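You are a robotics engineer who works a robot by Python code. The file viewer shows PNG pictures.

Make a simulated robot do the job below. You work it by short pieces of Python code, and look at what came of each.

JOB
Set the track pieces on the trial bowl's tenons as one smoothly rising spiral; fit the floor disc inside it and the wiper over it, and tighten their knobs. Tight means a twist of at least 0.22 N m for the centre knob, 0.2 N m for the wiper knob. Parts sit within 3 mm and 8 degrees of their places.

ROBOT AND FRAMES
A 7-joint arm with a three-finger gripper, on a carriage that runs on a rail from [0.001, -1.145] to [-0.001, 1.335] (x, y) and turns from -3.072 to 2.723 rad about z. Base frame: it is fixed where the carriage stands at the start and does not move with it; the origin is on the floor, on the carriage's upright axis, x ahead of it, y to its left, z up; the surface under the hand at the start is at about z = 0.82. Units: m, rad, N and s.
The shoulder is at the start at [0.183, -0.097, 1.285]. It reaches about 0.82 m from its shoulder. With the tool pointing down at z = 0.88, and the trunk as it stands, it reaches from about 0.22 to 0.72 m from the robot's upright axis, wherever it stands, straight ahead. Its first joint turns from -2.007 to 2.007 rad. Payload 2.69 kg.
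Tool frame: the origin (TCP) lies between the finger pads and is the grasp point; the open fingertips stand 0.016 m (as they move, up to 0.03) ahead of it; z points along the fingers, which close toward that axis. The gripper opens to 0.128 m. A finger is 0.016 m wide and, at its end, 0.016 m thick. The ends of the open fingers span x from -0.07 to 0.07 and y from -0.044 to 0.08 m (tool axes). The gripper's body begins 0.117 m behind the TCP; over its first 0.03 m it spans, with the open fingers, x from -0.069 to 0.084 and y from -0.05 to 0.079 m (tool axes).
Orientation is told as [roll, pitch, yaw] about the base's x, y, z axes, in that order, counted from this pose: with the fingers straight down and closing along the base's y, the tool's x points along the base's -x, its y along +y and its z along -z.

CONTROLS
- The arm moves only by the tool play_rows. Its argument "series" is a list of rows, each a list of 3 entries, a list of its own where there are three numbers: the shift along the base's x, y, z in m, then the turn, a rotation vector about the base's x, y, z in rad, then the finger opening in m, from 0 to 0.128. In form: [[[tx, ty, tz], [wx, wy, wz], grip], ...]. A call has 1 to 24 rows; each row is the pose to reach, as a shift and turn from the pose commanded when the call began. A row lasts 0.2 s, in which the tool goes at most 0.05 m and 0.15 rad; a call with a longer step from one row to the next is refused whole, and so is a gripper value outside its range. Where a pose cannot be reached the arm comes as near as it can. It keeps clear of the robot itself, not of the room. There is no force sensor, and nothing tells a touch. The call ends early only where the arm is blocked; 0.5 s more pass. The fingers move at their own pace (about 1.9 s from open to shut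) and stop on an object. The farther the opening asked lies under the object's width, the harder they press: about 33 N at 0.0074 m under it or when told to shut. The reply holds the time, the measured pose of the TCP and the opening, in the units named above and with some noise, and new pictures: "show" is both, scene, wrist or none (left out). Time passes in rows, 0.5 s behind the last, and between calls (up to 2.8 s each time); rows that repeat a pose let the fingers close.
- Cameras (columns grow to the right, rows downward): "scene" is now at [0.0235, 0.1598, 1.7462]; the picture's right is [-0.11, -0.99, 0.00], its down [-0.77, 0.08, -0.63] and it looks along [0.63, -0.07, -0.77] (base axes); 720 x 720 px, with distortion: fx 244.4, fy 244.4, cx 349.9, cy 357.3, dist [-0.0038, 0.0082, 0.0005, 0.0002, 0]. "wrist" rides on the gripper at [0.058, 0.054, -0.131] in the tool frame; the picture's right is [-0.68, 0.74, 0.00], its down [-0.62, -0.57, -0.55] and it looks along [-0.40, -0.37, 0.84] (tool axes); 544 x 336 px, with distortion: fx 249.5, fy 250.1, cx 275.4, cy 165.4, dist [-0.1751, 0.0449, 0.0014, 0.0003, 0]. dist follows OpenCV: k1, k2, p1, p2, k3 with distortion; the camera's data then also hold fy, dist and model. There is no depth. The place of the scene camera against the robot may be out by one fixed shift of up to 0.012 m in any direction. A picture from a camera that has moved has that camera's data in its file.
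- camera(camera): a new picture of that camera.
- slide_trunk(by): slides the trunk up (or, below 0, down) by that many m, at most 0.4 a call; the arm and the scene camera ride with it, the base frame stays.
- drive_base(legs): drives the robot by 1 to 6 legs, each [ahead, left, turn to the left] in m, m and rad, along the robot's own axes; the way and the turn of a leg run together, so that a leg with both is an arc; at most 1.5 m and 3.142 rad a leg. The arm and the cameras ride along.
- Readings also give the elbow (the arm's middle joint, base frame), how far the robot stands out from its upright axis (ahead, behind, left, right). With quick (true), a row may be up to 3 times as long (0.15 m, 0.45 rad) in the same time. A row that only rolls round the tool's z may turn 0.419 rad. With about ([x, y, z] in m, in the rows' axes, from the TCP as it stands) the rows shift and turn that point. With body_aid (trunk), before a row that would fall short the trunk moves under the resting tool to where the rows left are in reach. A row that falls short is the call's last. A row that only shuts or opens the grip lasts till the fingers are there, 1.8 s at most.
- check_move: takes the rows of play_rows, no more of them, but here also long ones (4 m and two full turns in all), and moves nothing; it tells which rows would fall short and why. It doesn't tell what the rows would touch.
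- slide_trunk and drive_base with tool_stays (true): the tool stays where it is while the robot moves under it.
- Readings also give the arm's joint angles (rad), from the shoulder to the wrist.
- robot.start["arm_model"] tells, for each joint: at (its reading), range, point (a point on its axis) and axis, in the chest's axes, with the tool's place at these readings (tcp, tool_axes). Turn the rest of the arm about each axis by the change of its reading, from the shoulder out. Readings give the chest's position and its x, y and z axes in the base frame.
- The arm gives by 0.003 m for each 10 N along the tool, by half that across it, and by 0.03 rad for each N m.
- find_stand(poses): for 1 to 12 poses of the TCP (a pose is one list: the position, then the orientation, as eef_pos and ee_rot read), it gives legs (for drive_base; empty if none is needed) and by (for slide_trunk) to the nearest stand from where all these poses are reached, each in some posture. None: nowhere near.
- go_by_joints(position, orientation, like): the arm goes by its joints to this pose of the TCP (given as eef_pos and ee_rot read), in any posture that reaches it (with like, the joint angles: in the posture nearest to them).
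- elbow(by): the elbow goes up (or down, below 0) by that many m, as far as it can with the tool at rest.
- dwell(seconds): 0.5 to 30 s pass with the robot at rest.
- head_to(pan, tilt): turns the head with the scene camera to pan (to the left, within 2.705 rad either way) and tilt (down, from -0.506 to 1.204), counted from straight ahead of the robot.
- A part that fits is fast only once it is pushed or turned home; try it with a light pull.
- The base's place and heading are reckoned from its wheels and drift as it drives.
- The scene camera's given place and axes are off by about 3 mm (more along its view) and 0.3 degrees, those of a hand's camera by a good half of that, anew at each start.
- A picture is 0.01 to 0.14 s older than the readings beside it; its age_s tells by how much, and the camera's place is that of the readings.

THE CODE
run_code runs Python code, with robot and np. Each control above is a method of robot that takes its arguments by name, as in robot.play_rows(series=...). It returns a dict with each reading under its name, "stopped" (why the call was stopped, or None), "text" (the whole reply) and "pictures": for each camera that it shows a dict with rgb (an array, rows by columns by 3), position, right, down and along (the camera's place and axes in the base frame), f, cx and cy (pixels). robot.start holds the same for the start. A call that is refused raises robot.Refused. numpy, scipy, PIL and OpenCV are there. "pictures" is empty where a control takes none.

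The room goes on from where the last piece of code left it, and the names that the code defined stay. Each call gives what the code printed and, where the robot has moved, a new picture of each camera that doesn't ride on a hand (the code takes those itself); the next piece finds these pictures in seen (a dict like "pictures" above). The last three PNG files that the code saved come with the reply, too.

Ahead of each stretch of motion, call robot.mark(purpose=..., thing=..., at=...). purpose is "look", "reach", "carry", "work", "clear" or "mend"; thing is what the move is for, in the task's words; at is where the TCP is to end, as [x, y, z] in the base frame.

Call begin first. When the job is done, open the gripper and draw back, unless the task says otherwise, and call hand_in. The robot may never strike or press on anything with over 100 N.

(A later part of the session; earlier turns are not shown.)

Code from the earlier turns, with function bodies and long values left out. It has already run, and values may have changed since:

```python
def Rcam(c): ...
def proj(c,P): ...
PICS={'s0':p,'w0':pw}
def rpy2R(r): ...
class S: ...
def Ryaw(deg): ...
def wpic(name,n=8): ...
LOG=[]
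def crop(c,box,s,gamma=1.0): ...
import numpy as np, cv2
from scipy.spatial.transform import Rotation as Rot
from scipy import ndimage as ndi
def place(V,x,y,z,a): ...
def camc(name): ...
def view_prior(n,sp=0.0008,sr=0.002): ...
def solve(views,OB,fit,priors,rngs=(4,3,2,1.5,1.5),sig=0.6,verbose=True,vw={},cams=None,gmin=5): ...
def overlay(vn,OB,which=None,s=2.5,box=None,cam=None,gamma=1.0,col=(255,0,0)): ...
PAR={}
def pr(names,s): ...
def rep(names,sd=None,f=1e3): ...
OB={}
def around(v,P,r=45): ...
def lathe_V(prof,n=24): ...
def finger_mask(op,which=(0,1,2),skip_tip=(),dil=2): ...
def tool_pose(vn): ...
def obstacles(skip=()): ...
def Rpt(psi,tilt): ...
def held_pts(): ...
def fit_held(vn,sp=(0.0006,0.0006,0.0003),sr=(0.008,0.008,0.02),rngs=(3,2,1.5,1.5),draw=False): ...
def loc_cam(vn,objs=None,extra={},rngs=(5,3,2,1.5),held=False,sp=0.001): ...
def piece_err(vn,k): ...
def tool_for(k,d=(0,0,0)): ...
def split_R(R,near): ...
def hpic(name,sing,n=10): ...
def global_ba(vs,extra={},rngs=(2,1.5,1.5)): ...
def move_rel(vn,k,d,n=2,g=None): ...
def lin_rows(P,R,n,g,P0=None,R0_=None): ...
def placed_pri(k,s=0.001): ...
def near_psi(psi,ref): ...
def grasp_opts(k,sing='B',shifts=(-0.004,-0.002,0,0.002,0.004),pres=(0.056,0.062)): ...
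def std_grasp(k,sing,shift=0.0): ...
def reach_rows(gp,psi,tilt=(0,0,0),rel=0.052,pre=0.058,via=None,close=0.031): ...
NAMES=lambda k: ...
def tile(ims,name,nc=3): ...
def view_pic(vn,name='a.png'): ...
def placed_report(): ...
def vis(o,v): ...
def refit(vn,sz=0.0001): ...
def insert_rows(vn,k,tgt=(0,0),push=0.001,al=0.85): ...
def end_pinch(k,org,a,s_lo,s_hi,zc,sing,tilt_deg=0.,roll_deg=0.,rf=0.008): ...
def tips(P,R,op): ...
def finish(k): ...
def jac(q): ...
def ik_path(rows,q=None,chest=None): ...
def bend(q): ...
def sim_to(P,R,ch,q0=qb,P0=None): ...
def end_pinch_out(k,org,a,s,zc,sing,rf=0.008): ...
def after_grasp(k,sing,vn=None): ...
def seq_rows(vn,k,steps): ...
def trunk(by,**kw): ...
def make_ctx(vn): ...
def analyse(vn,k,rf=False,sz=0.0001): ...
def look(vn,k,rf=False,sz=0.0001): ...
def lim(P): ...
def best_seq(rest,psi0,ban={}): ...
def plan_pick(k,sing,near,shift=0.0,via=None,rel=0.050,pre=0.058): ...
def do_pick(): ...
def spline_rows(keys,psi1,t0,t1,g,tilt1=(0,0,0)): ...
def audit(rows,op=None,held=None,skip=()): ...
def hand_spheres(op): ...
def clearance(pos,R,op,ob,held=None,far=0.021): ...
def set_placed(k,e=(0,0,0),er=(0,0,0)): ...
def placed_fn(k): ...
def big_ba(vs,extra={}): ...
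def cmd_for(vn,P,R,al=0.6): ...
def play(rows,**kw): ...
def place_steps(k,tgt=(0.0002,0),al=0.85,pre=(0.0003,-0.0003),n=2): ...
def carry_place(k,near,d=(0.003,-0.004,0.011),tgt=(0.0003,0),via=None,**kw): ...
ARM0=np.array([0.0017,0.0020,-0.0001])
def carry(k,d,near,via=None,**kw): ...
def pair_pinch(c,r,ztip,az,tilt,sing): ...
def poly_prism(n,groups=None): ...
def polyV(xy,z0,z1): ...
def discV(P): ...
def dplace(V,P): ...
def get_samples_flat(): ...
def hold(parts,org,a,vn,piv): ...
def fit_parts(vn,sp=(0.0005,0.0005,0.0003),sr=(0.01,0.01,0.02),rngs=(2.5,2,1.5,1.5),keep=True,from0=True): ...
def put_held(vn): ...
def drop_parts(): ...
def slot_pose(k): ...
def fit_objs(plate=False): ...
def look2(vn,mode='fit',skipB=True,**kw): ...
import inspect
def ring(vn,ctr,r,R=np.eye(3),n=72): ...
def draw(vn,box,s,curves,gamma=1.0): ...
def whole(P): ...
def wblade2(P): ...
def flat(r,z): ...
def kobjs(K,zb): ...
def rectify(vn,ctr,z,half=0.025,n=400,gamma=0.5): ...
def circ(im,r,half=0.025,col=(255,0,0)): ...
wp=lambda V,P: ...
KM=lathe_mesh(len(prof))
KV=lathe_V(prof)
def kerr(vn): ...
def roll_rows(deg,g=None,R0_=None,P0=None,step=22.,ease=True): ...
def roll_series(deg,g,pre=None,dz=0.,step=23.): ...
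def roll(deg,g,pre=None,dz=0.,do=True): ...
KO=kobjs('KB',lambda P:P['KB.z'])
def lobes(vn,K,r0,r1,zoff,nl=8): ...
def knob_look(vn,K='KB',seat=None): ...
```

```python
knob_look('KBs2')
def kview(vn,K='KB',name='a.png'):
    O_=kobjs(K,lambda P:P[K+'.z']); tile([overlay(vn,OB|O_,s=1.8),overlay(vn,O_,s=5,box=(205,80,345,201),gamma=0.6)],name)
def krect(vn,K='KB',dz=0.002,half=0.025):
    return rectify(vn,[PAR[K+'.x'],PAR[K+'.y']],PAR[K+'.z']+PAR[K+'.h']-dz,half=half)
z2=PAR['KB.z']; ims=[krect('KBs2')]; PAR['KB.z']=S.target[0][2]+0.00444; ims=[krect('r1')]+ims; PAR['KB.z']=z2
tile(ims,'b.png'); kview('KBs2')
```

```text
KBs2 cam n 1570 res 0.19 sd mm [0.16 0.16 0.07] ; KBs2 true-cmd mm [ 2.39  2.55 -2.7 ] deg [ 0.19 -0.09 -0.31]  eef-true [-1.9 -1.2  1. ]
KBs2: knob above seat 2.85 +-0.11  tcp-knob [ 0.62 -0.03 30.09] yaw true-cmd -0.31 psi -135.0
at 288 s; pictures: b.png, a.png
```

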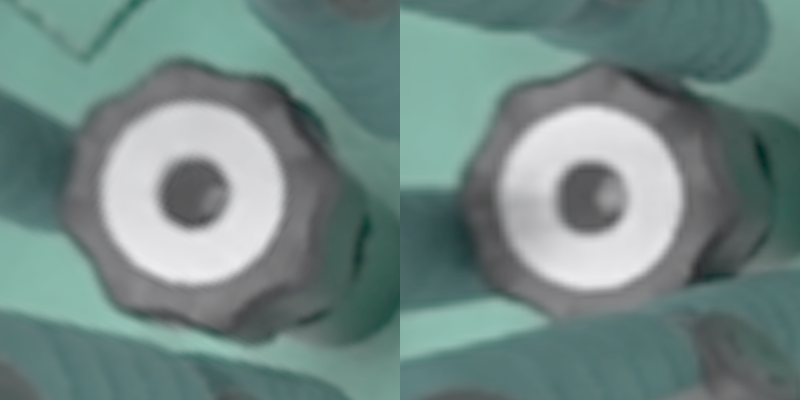

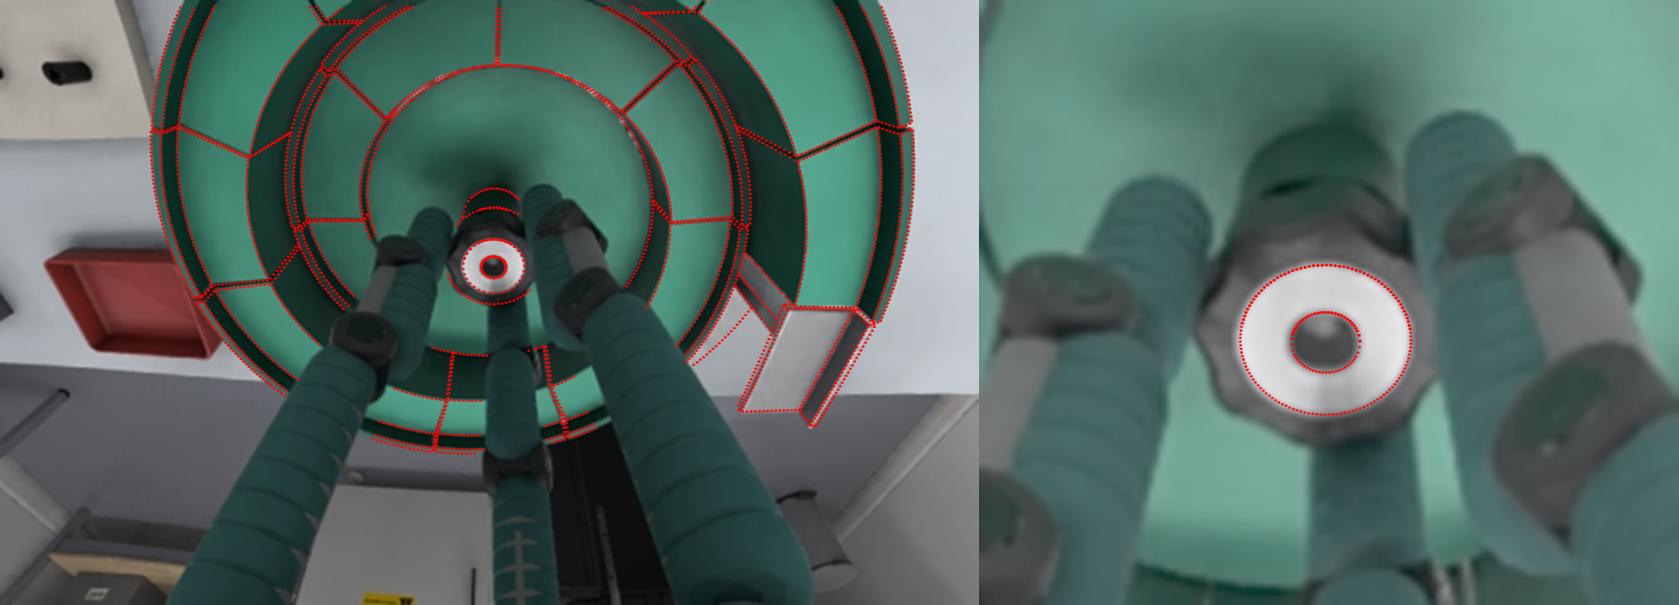

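```python
roll(330,0.042,pre=0.042,dz=-0.0008)
knob_look('KBr2'); i1=krect('KBr2')
roll(-330,0.0305,pre=0.0305)
knob_look('KBs3'); tile([i1,krect('KBs3')],'b.png'); kview('KBs3')
```

```text
t 291.5 err [ 2.   0.9 -0.5] [0.07 0.25 0.13] open 0.0421 q [ 0.426 -1.264  0.588  1.655 -0.279  1.056 -2.852]
KBr2 cam n 1490 res 0.18 sd mm [0.13 0.16 0.06] ; KBr2 true-cmd mm [ 1.64  2.29 -1.26] deg [-0.01  0.25 -0.01]  eef-true [ 0.3 -1.4  0.8]
KBr2: knob above seat 3.30 +-0.12  tcp-knob [-0.13 -0.29 30.29] yaw true-cmd -0.01 psi 195.0
t 295.8 err [ 0.8  1.4 -1.8] [-0.03  0.12 -0.36] open 0.034 q [ 0.586 -1.442  0.665  1.508 -0.307  1.138  2.908]
KBs3 cam n 1584 res 0.18 sd mm [0.16 0.16 0.07] ; KBs3 true-cmd mm [ 1.47  3.18 -2.34] deg [ 0.07  0.17 -0.39]  eef-true [-0.7 -1.8  0.6]
KBs3: knob above seat 1.51 +-0.12  tcp-knob [-0.31  0.6  30.99] yaw true-cmd -0.39 psi -135.0
at 296 s; pictures: scene, b.png, a.png
```

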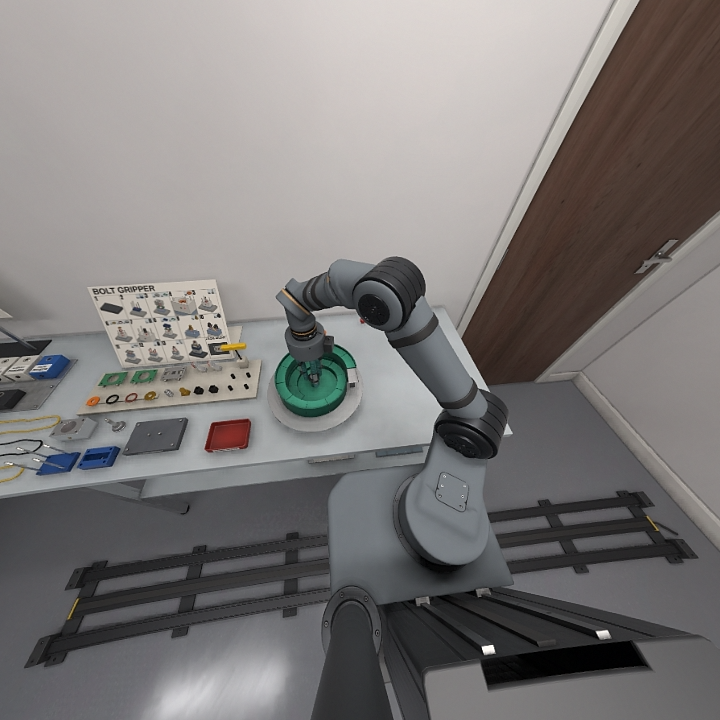

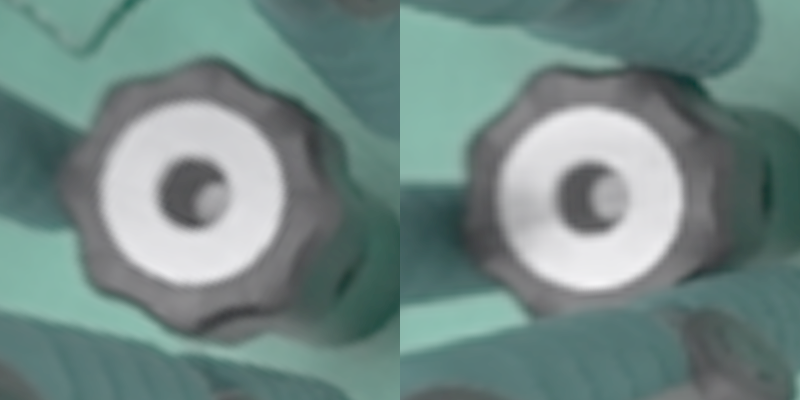

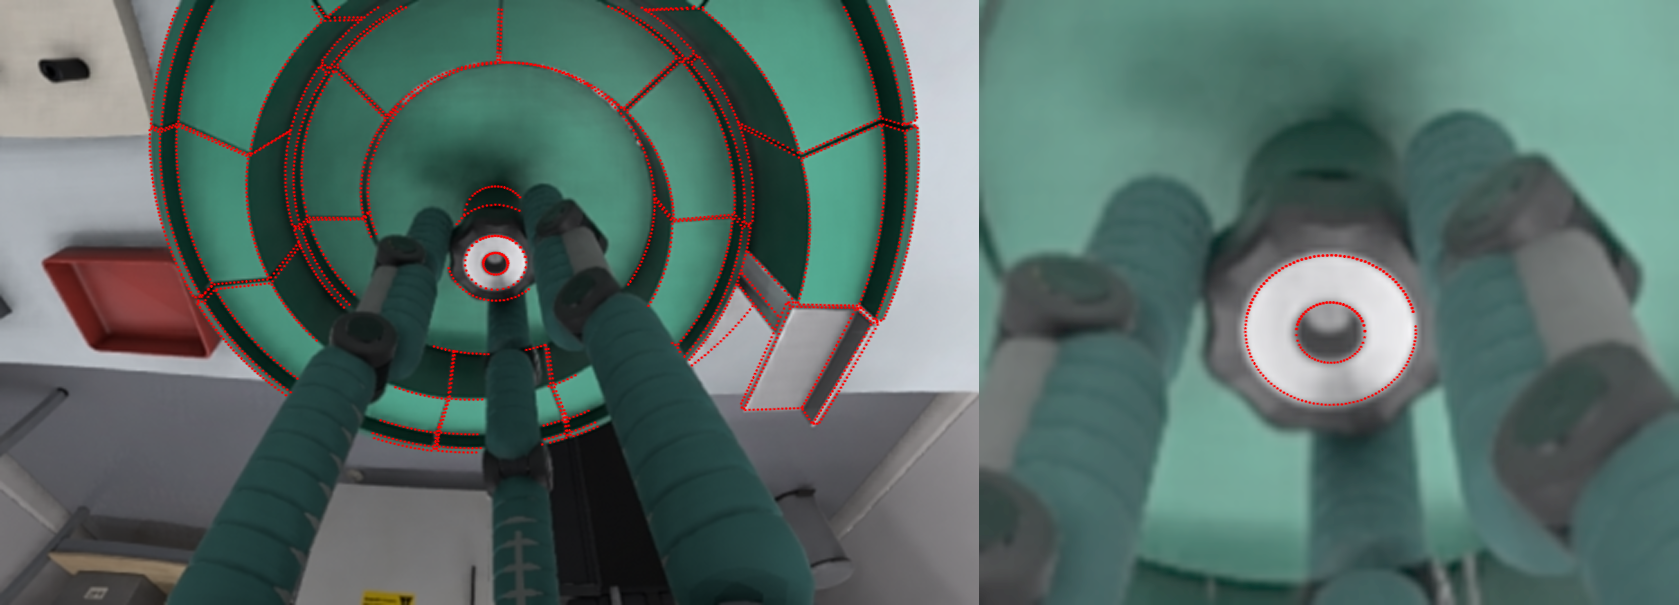

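```python
NL=64; LM=poly_prism(NL,groups=[0]*NL)
def lobeV(P,K,nl=8):
    t=np.arange(NL)*2*np.pi/NL; r=P[K+'.r0']+P[K+'.d']*np.cos(nl*t)
    return place(polyV(np.c_[r*np.cos(t),r*np.sin(t)],P[K+'.z1']-0.0001,P[K+'.z1']),P[K+'.x'],P[K+'.y'],P[K+'.z'],P[K+'.a'])
def rim_profile(vn,K,z1,rs,half_open=100):
    """radius of the knob's outline on the side away from the camera"""
    cc=camc(vn); c=PICS[vn]; im=c['rgb'].astype(np.float32); ctr=np.array([PAR[K+'.x'],PAR[K+'.y'],PAR[K+'.z']+z1])
    far=np.arctan2(*(ctr-cc['position'])[[1,0]]); a=far+np.radians(np.arange(-half_open,half_open+1,1.5)); out=[]
    m=ndi.binary_dilation(c['mask'],iterations=0) if False else c['mask']
    for x in a:
        u=proj(cc,ctr+np.outer(rs,[np.cos(x),np.sin(x),0])); v=np.stack([ndi.map_coordinates(im[...,i],[u[:,1],u[:,0]],order=3,prefilter=False) for i in range(3)],1)
        g=np.linalg.norm(np.gradient(v,axis=0),axis=1); j=g.argmax(); bad=ndi.map_coordinates(m.astype(float),[u[:,1],u[:,0]],order=1)[max(j-3,0):j+4].max()>0.1
        w=np.clip(g-0.6*g[j],0,None); out.append((x,(w*rs).sum()/w.sum(),0 if bad or j in(0,len(rs)-1) else 1))
    return np.array(out)
def lobe_phase(vn,K='KB',z1=0.0185,rs=np.linspace(0.0145,0.0195,26),nl=8,full=False):
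    o=rim_profile(vn,K,z1,rs); o=o[o[:,2]>0]; w=np.ones(len(o))
    A=np.c_[np.ones(len(o)),np.cos(o[:,0]),np.sin(o[:,0]),np.cos(nl*o[:,0]),np.sin(nl*o[:,0])]
    for it in range(6):
        x=np.linalg.lstsq(A*w[:,None],o[:,1]*w,rcond=None)[0]; res=o[:,1]-A@x; w=1/np.sqrt(1+(res/0.0002)**2)
    ph=np.degrees(np.arctan2(x[4],x[3]))/nl
    print(f'   lobes at {ph%(360/nl):.1f} deg (amp {np.hypot(x[3],x[4])*1e3:.2f}, r {x[0]*1e3:.1f}, n {len(o)}, res {np.median(np.abs(res))*1e3:.2f})'); return ph
zk=PAR['KB.z']
for v,z in [('r1',4.44),('KBs2',2.85),('KBr2',3.30),('KBs3',1.51)]:
    PAR['KB.z']=S.target[0][2]+z*1e-3; lobe_phase(v)
PAR['KB.z']=zk
```

```text
lobes at 9.7 deg (amp 0.73, r 17.0, n 117, res 0.11)
   lobes at 39.7 deg (amp 0.82, r 16.9, n 82, res 0.14)
   lobes at 38.5 deg (amp 0.70, r 17.0, n 130, res 0.11)
   lobes at 22.9 deg (amp 0.63, r 17.5, n 79, res 0.13)
at 296 s; pictures: none, as the robot has not moved
```

```python
roll(330,0.042,pre=0.042,dz=-0.0008)
knob_look('KBr3'); ph=lobe_phase('KBr3'); z_=PAR['KB.z']
def dphase(p,exp,nl=8): return (p-exp+180/nl)%(360/nl)-180/nl
for i in range(3):
    roll(-110,0.0305,pre=0.0305 if i==0 else None)
    vn=f'KBs4_{i}'; y=knob_look(vn); p=lobe_phase(vn); slip=dphase(p,ph-110); ph=p
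    print('   slip',round(slip,1))
    if abs(slip)>3 or y>0.45: break
kview(vn)
```

```text
t 299.9 err [-0.   0.5  0.1] [-0.01 -0.12  0.13] open 0.0421 q [ 0.443 -1.285  0.595  1.655 -0.279  1.04  -2.84 ]
KBr3 cam n 1524 res 0.18 sd mm [0.13 0.16 0.06] ; KBr3 true-cmd mm [ 1.36  2.04 -1.6 ] deg [ 0.03 -0.18  0.26]  eef-true [-1.4 -1.5  1.7]
KBr3: knob above seat 2.02 +-0.12  tcp-knob [-0.41 -0.53 30.43] yaw true-cmd 0.26 psi 195.0
   lobes at 21.8 deg (amp 0.77, r 17.0, n 124, res 0.09)
t 302.2 err [-0.3  1.6 -1.1] [-0.05 -0.05  0.17] open 0.0337 q [ 0.468 -1.316  0.611  1.625 -0.286  1.061 -0.922]
KBs4_0 cam n 1736 res 0.16 sd mm [0.09 0.15 0.06] ; KBs4_0 true-cmd mm [ 1.28  3.2  -1.28] deg [-0.07  0.01  0.02]  eef-true [-1.6 -1.6  0.2]
KBs4_0: knob above seat 1.55 +-0.12  tcp-knob [-0.49  0.62 31.21] yaw true-cmd 0.02 psi 85.0
   lobes at 2.7 deg (amp 0.84, r 17.7, n 80, res 0.06)
   slip 0.8
t 304.0 err [ 2.4  1.3 -1.3] [ 0.22  0.03 -0.01] open 0.0337 q [ 0.51  -1.358  0.632  1.583 -0.29   1.082  0.993]
KBs4_1 cam n 1675 res 0.16 sd mm [0.15 0.13 0.07] ; KBs4_1 true-cmd mm [ 2.28  2.97 -1.65] deg [ 0.15  0.02 -0.03]  eef-true [ 0.1 -1.7  0.4]
KBs4_1: knob above seat 0.89 +-0.11  tcp-knob [ 0.5   0.39 31.5 ] yaw true-cmd -0.03 psi -25.0
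   lobes at 26.9 deg (amp 0.67, r 17.5, n 77, res 0.09)
   slip -0.7
t 306.2 err [ 0.2  1.1 -1.9] [-0.03 -0.2   0.16] open 0.0337 q [ 0.567 -1.421  0.654  1.534 -0.307  1.115  2.911]
KBs4_2 cam n 1565 res 0.18 sd mm [0.16 0.16 0.07] ; KBs4_2 true-cmd mm [ 1.87  2.13 -2.06] deg [-0.05 -0.17 -0.04]  eef-true [-1.7 -1.   0.2]
KBs4_2: knob above seat 0.55 +-0.12  tcp-knob [ 0.1  -0.45 31.43] yaw true-cmd -0.04 psi -135.0
   lobes at 5.9 deg (amp 0.69, r 16.2, n 77, res 0.10)
   slip -1.0
at 306 s; pictures: scene, a.png
```

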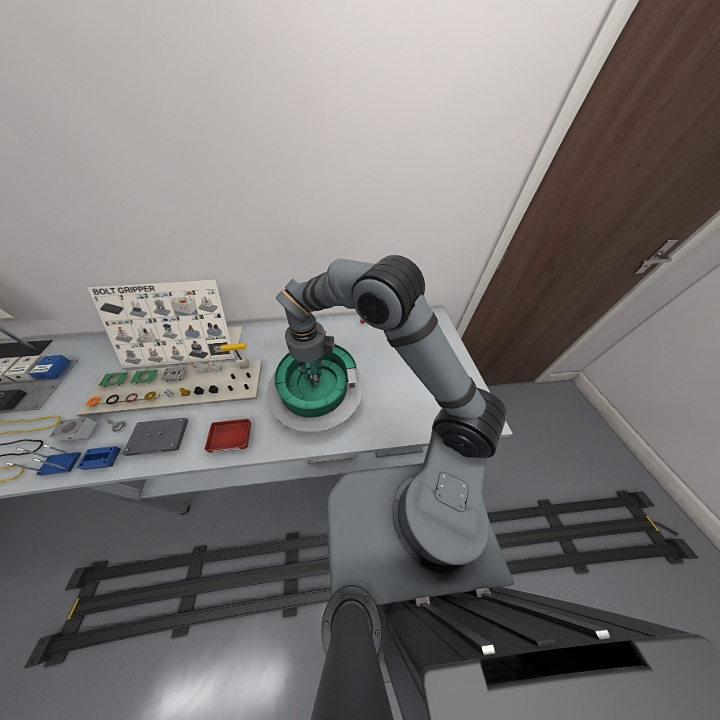

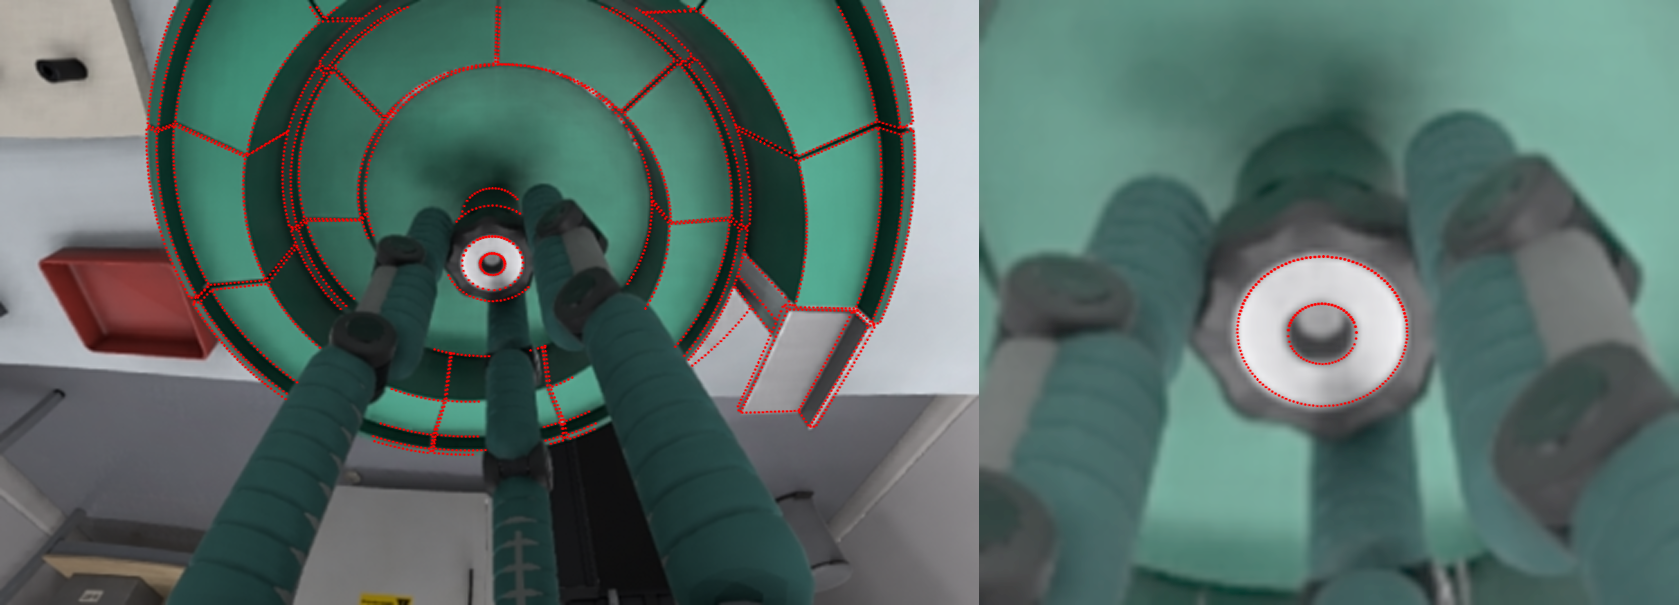

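```python
roll(330,0.042,pre=0.042,dz=-0.0008)
knob_look('KBr4'); ph=lobe_phase('KBr4')
for i in range(5):
    roll(-66,0.0305,pre=0.0305 if i==0 else None)
    vn=f'KBs5_{i}'; y=knob_look(vn); p=lobe_phase(vn); slip=dphase(p,ph-66); ph=p
    print('   slip',round(slip,1))
    if abs(slip)>3 or y>0.45: break
kview(vn)
```

```text
t 310.9 err [ 1.6 -0.  -0.3] [-0.15 -0.04  0.08] open 0.0421 q [ 0.44  -1.281  0.595  1.648 -0.283  1.052 -2.841]
KBr4 cam n 1504 res 0.18 sd mm [0.13 0.16 0.06] ; KBr4 true-cmd mm [ 1.74  2.04 -0.44] deg [-0.15  0.03 -0.08]  eef-true [-0.2 -2.   0.1]
KBr4: knob above seat 1.05 +-0.12  tcp-knob [-0.04 -0.54 31.76] yaw true-cmd -0.08 psi 195.0
   lobes at 6.4 deg (amp 0.74, r 17.1, n 127, res 0.12)
t 313.2 err [ 1.4  0.3 -0.6] [ 0.01  0.   -0.34] open 0.0336 q [ 0.475 -1.319  0.611  1.625 -0.284  1.059 -1.682]
KBs5_0 cam n 1627 res 0.16 sd mm [0.14 0.13 0.07] ; KBs5_0 true-cmd mm [ 1.84  2.16 -0.65] deg [-0.06  0.07 -0.32]  eef-true [-0.5 -1.9  0.1]
KBs5_0: knob above seat 0.75 +-0.12  tcp-knob [ 0.07 -0.42 31.85] yaw true-cmd -0.32 psi 129.0
   lobes at 29.6 deg (amp 0.80, r 17.4, n 86, res 0.06)
   slip -0.7
t 314.5 err [ 0.7  1.1 -0.3] [0.04 0.05 0.23] open 0.0336 q [ 0.471 -1.318  0.611  1.627 -0.284  1.058 -0.538]
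KBs5_1 cam n 1589 res 0.14 sd mm [0.12 0.16 0.07] ; KBs5_1 true-cmd mm [ 1.16  2.43 -1.  ] deg [ 0.04 -0.11  0.19]  eef-true [-0.5 -1.3  0.7]
KBs5_1: knob above seat -0.04 +-0.12  tcp-knob [-0.61 -0.14 32.29] yaw true-cmd 0.19 psi 63.0
   lobes at 10.4 deg (amp 0.73, r 17.3, n 87, res 0.06)
   slip 1.7
t 315.8 err [0.3 1.6 0.7] [-0.03  0.18  0.74] open 0.034 q [ 0.478 -1.325  0.611  1.604 -0.29   1.086  0.593]
KBs5_2 cam n 1631 res 0.16 sd mm [0.11 0.14 0.06] ; KBs5_2 true-cmd mm [ 1.42  3.11 -0.91] deg [0.11 0.21 0.84]  eef-true [-1.2 -1.5  1.6]
KBs5_2: knob above seat 0.20 +-0.12  tcp-knob [-0.35  0.54 32.14] yaw true-cmd 0.84 psi -3.0
   lobes at 40.0 deg (amp 0.84, r 16.9, n 84, res 0.07)
   slip 5.7
at 316 s; pictures: scene, a.png
```

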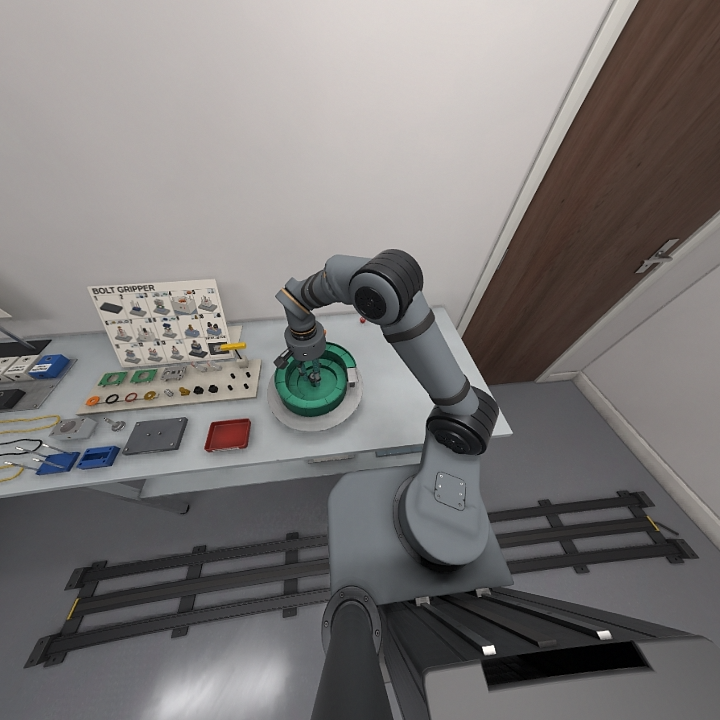

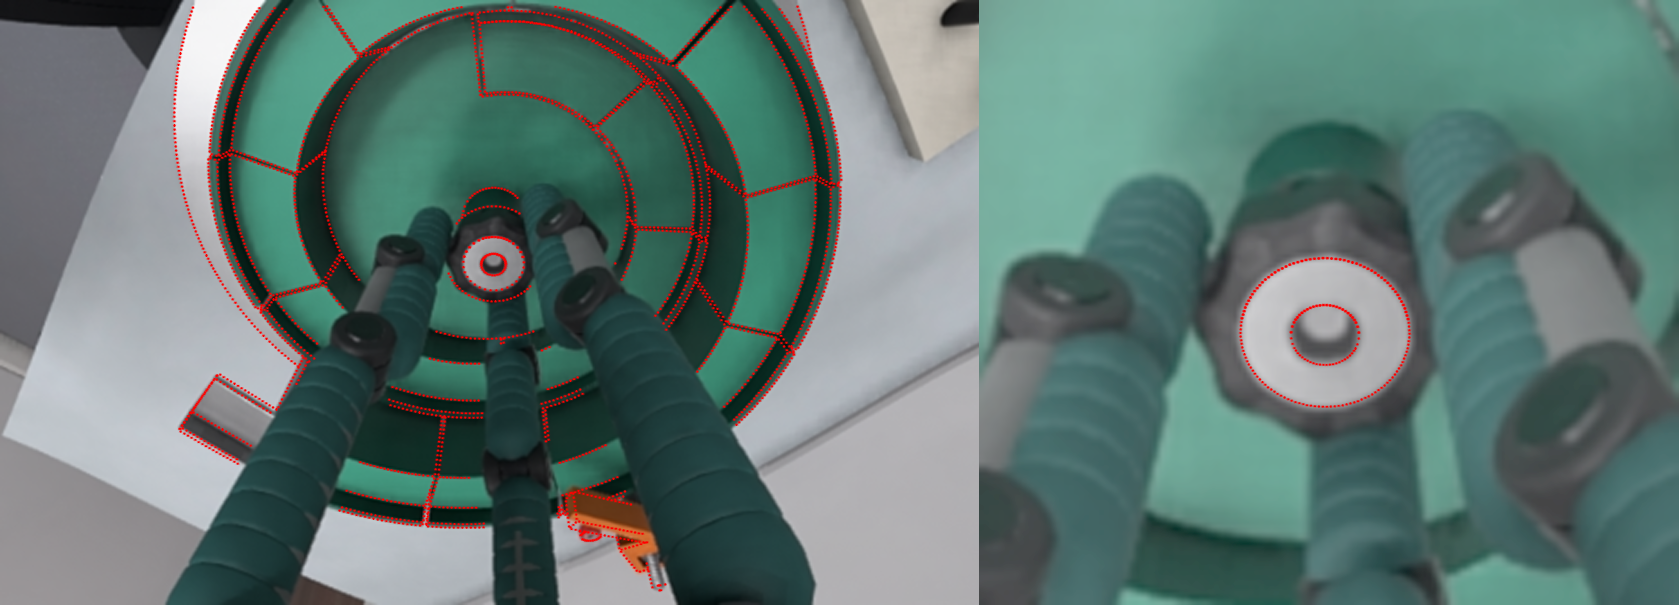

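```python
roll(-8,0.024,pre=0.024)
vn='KBt1'; y=knob_look(vn); p=lobe_phase(vn); print('knob turned',round(dphase(p,ph),1)); ph=p
```

```text
t 316.8 err [0.6 1.6 0.7] [0.02 0.06 0.83] open 0.0335 q [ 0.48  -1.326  0.609  1.606 -0.29   1.086  0.731]
KBt1 cam n 1608 res 0.16 sd mm [0.12 0.14 0.07] ; KBt1 true-cmd mm [ 1.63  3.17 -0.93] deg [0.13 0.17 0.85]  eef-true [-1.1 -1.6  1.6]
KBt1: knob above seat 0.17 +-0.12  tcp-knob [-0.14  0.6  32.14] yaw true-cmd 0.85 psi -11.0
   lobes at 31.9 deg (amp 0.79, r 16.9, n 85, res 0.08)
knob turned -8.1
at 317 s; pictures: scene
```

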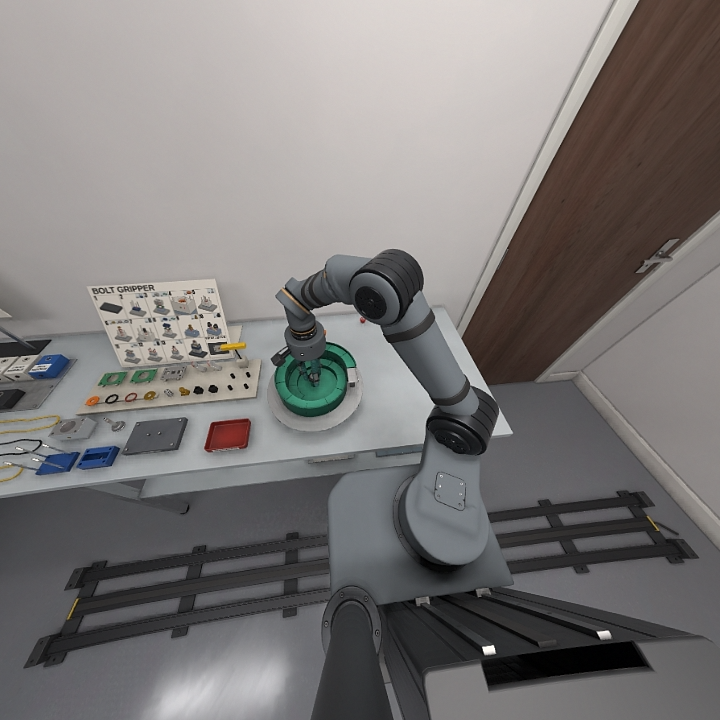

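```python
roll(-20,0.024)
vn='KBt2'; y=knob_look(vn); p=lobe_phase(vn); print('knob turned',round(dphase(p,ph-20)-20,1)); ph=p
```

```text
t 317.7 err [ 1.4  2.6 -0.9] [ 0.14 -0.01  1.18] open 0.0335 q [ 0.48  -1.326  0.611  1.604 -0.29   1.084  1.075]
KBt2 cam n 1724 res 0.17 sd mm [0.15 0.13 0.07] ; KBt2 true-cmd mm [ 1.86  3.33 -0.99] deg [0.13 0.1  1.17]  eef-true [-0.5 -0.7  0.1]
KBt2: knob above seat 0.05 +-0.11  tcp-knob [ 0.09  0.75 32.21] yaw true-cmd 1.17 psi -31.0
   lobes at 12.8 deg (amp 0.62, r 17.4, n 80, res 0.08)
knob turned -19.1
at 318 s; pictures: scene
```

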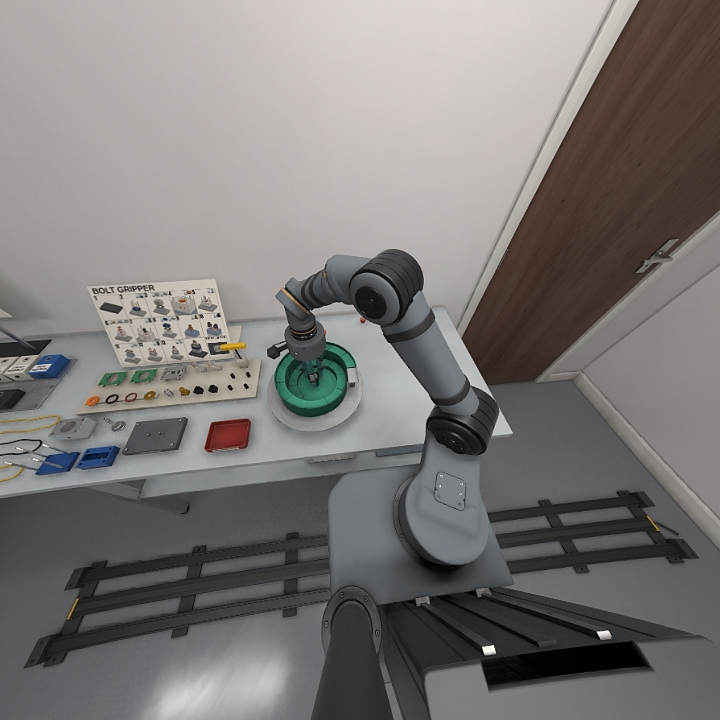

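```python
R0=np.array([PAR['KR.x'],PAR['KR.y'],PAR['zt']+0.01]); vs=[]
for v in PICS:
    if 'cpos' not in PICS[v] or f'{v}.0' not in PAR or PICS[v]['rgb'].shape[0]!=336: continue
    cc=camc(v); u=proj(cc,R0)[0]; d=np.linalg.norm(cc['position']-R0); q=(R0-cc['position'])@Rcam(cc).T
    if not(10<u[0]<534 and 6<u[1]<330 and d<0.56 and q[2]>0.5*d): continue
    im=crop(PICS[v],(u[0]-6,u[1]-6,u[0]+6,u[1]+6),1).astype(float); red=(im[...,0]>1.5*im[...,1]).mean()
    if red>0.25: vs.append((d,v,np.round(u),round(np.degrees(np.arcsin((cc['position']-R0)[2]/d))),round(np.degrees(np.arctan2(*(cc['position']-R0)[[1,0]])))))
vs.sort(key=lambda x:x[0]); print([(round(x[0],3),)+x[1:] for x in vs])
vs=[x[1] for x in vs]
tile([crop(PICS[v],around(v,R0,22),8,0.8) for v in vs[:15]],'a.png',5)
print(np.round(OB['wall']['fn'](PAR),3))
```

```text
[(np.float64(0.308), 'g8', array([323., 256.]), 36, -151), (np.float64(0.373), 'g15', array([199., 257.]), 34, 168), (np.float64(0.395), 'h15', array([204., 236.]), 39, 168), (np.float64(0.419), 'dw', array([493.,   7.]), 50, 127), (np.float64(0.425), 'cw', array([488.,   7.]), 51, 127), (np.float64(0.428), 'fo', array([479.,  37.]), 51, 178), (np.float64(0.428), 'v2', array([479.,  38.]), 51, 178), (np.float64(0.432), 'bw', array([482.,   8.]), 51, 127), (np.float64(0.446), 'aw', array([472.,  10.]), 53, 127), (np.float64(0.455), 'c3', array([459., 223.]), 32, 138), (np.float64(0.457), 'b3', array([457., 218.]), 33, 138), (np.float64(0.46), 'a3', array([452., 217.]), 33, 138), (np.float64(0.462), 'c13', array([416., 215.]), 37, 135), (np.float64(0.465), 'a13', array([411., 209.]), 39, 135), (np.float64(0.465), 'b13', array([414., 213.]), 38, 135), (np.float64(0.476), 'a14', array([194., 238.]), 38, 163), (np.float64(0.488), 'c4', array([228.,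 286.]), 30, 160), (np.float64(0.488), 'a4', array([232., 278.]), 31, 161), (np.float64(0.493), 'b4', array([230., 281.]), 30, 160), (np.float64(0.502), 'p2', array([252., 324.]), 18, 179), (np.float64(0.508), 'h2', array([264., 323.]), 18, -179), (np.float64(0.509), 'c12', array([310., 273.]), 33, 134), (np.float64(0.511), 'a12', array([309., 266.]), 34, 134), (np.float64(0.515), 'b12', array([310., 267.]), 34, 134), (np.float64(0.528), 'KBs4_0', array([ 23., 183.]), 30, 159), (np.float64(0.548), 'KBs5_1', array([ 98., 244.]), 29, 157), (np.float64(0.553), 'KBt2', array([424., 261.]), 29, 144), (np.float64(0.558), 'c11', array([196., 283.]), 29, 138), (np.float64(0.558), 'a11', array([196., 276.]), 30, 137)]
[[ 0.889 -0.25   0.82 ]
 [ 0.891 -0.25   0.82 ]
 [ 0.891  0.25   0.82 ]
 [ 0.889  0.25   0.82 ]
 [ 0.889 -0.25   1.12 ]
 [ 0.891 -0.25   1.12 ]
 [ 0.891  0.25   1.12 ]
 [ 0.889  0.25   1.12 ]
 [ 0.89   0.     0.82 ]
 [ 0.89   0.     1.12 ]]
at 318 s; pictures: a.png
```

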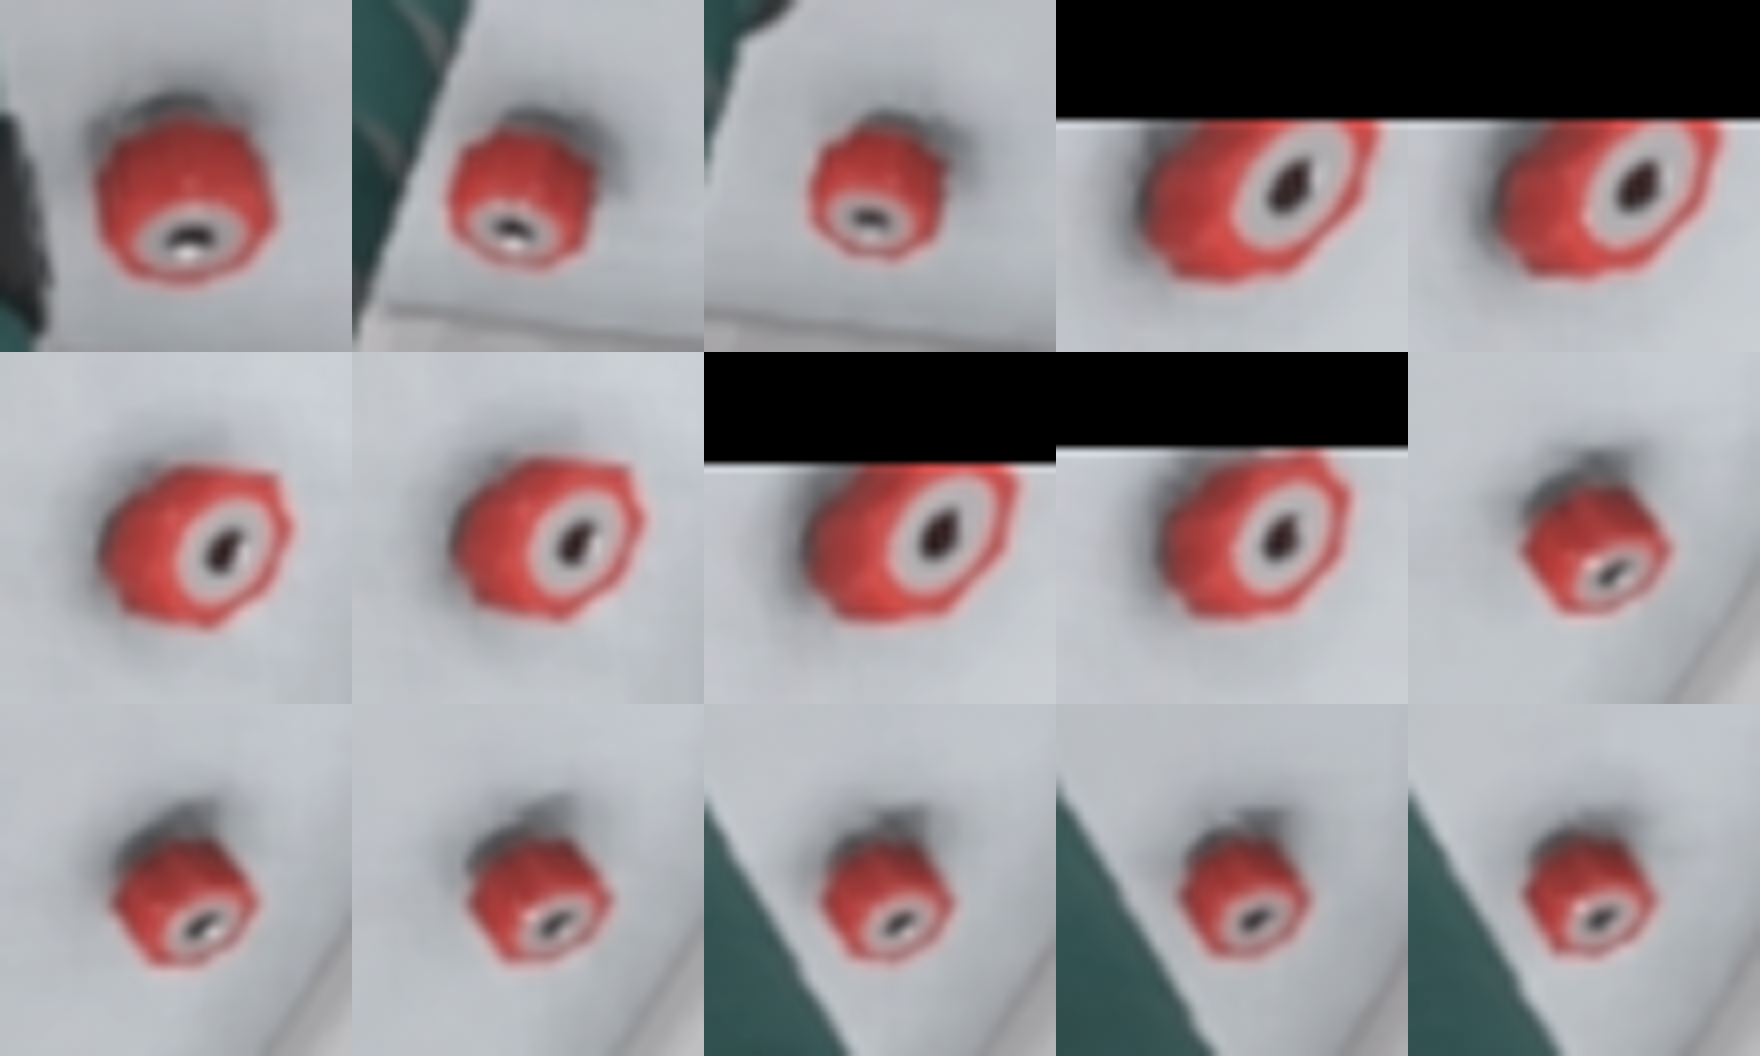

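```python
PAR.update({'KR.wr':0.0085,'KR.br':0.0034,'KR.z':PAR['zt']})
RO_=kobjs('KR',lambda P:P['KR.z'])
vv=['g8','g15','h15','dw','bw','aw','c3','b3','c13','a13','a14','c4','c12']
sd,st_=solve(vv,RO_,list(RO_),pr(['KR.x','KR.y','KR.h','KR.wr','KR.br'],0.002),rngs=(2,1.5,1.5),verbose=False)
rep(['KR.x','KR.y','KR.h','KR.wr','KR.br'],sd)
profR=[(0.009,0),(0.009,0.007),(0.0135,0.007),(0.0135,PAR['KR.h']-0.002),(0.011,PAR['KR.h']-0.0002)]
KRV=lathe_V(profR)
OB['KR']=dict(mesh=KM,fn=lambda P: place(KRV,P['KR.x'],P['KR.y'],P['KR.z'],0))
R0=np.array([PAR['KR.x'],PAR['KR.y'],PAR['zt']+0.01])
tile([overlay(v,RO_|{'KR':OB['KR']},s=10,box=around(v,R0,20),gamma=0.8) for v in ['g8','g15','h15','aw','c3','c13','c4','a14']],'a.png',4)
ln=np.array([[0.89,y,PAR['zt']] for y in np.arange(-0.1,0.35,0.01)])
tile([draw(v,(0,0,544,336),1.6,[(proj(camc(v),ln),(255,0,0)),(proj(camc(v),ln+[0.02,0,0]),(0,0,255))]) for v in ['g8','h15','c13','gd']],'b.png',2)
```

```text
KR.x=833.98±0.17  KR.y=118.60±0.16  KR.h=19.11±0.18  KR.wr=7.80±0.08  KR.br=2.99±0.27
at 318 s; pictures: a.png, b.png
```

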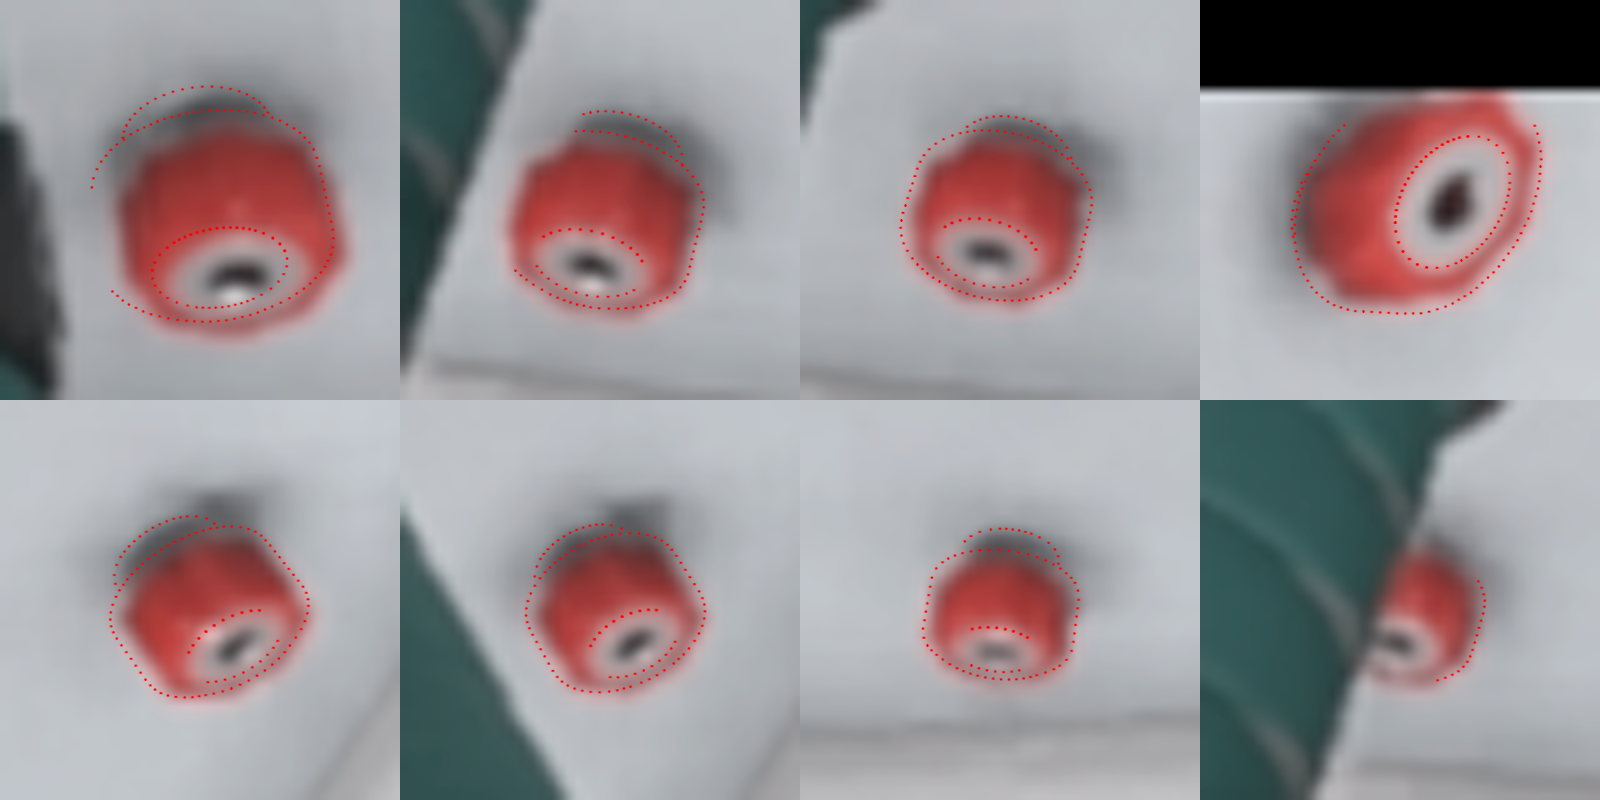

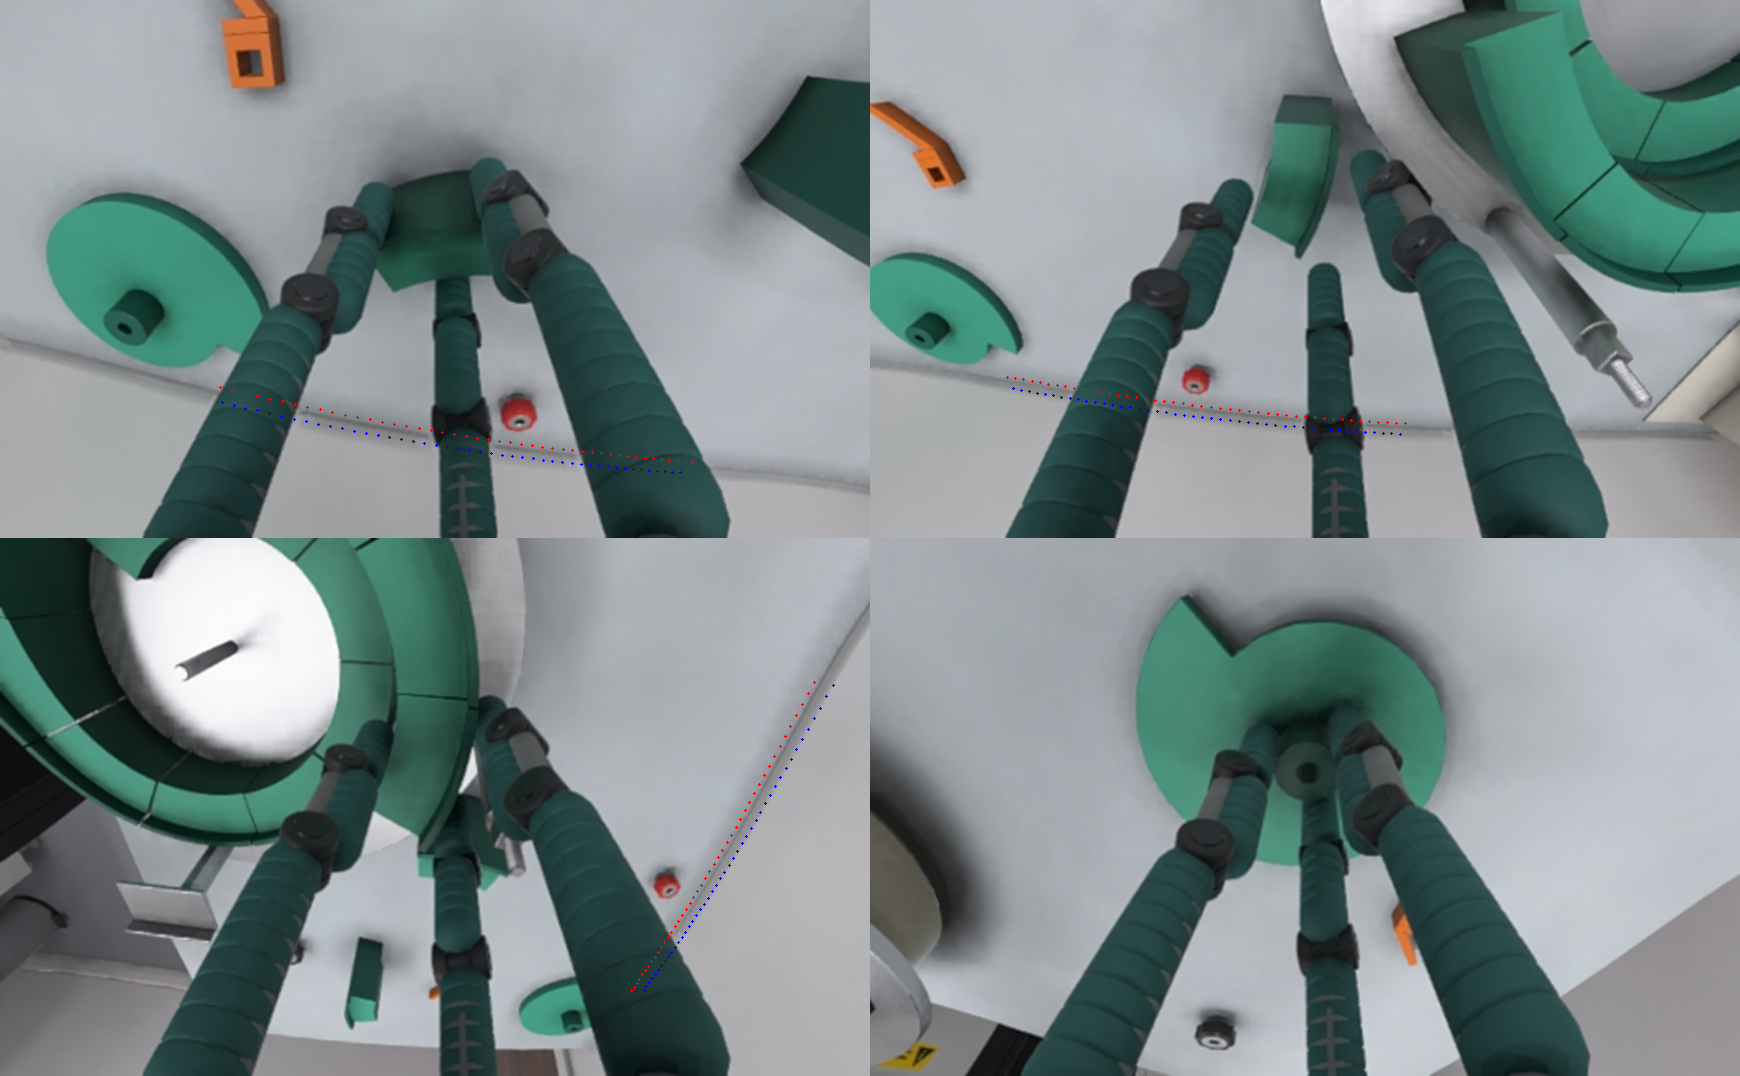

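```python
profR=[(0.008,0),(0.008,0.0085),(0.0125,0.0085),(0.0125,PAR['KR.h']-0.0015),(0.0105,PAR['KR.h']-0.0002)]
KRV=lathe_V(profR); PAR['KR.x'],PAR['KR.y']=0.8345,0.119
OB['wall']['fn']=lambda P,V=OB['wall']['fn'](PAR)+[0.009,0,0]: V
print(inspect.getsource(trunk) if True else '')
def eul(R): return Rot.from_matrix(R@Ryaw(0).T).as_euler('xyz')
print(eul(S.R),S.last['ee_rot'])
for tilt in (22,24,26,28):
    Pg,psiR,tv,op,u=pair_pinch([PAR['KR.x'],PAR['KR.y']],0.012,PAR['zt']+0.003,1.3,tilt,'A'); Rg=Rpt(psiR,tv)
    r=robot.find_stand(poses=[[*map(float,Pg-ARM0),*map(float,eul(Rg))],[*map(float,Pg-ARM0+[0,0,0.03]),*map(float,eul(Rg))]])
    ik=ik_path(lin_rows(Pg-ARM0,Rg,12,0.04))[-1]
    print(tilt,np.round(Pg,4),psiR,round(op,4),r['text'],'| ik',np.round(ik,3),clearance(Pg,Rg,0.042,obstacles(('KR',))))
```

```text
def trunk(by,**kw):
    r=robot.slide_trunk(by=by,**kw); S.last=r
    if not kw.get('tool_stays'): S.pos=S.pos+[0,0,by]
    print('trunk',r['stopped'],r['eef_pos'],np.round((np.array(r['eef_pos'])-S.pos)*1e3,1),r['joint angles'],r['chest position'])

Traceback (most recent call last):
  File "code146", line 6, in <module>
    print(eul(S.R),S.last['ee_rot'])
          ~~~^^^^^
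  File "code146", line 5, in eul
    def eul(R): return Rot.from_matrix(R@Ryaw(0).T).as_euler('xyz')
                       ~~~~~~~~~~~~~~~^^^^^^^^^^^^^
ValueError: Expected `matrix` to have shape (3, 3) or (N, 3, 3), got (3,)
at 318 s; pictures: none, as the robot has not moved
```

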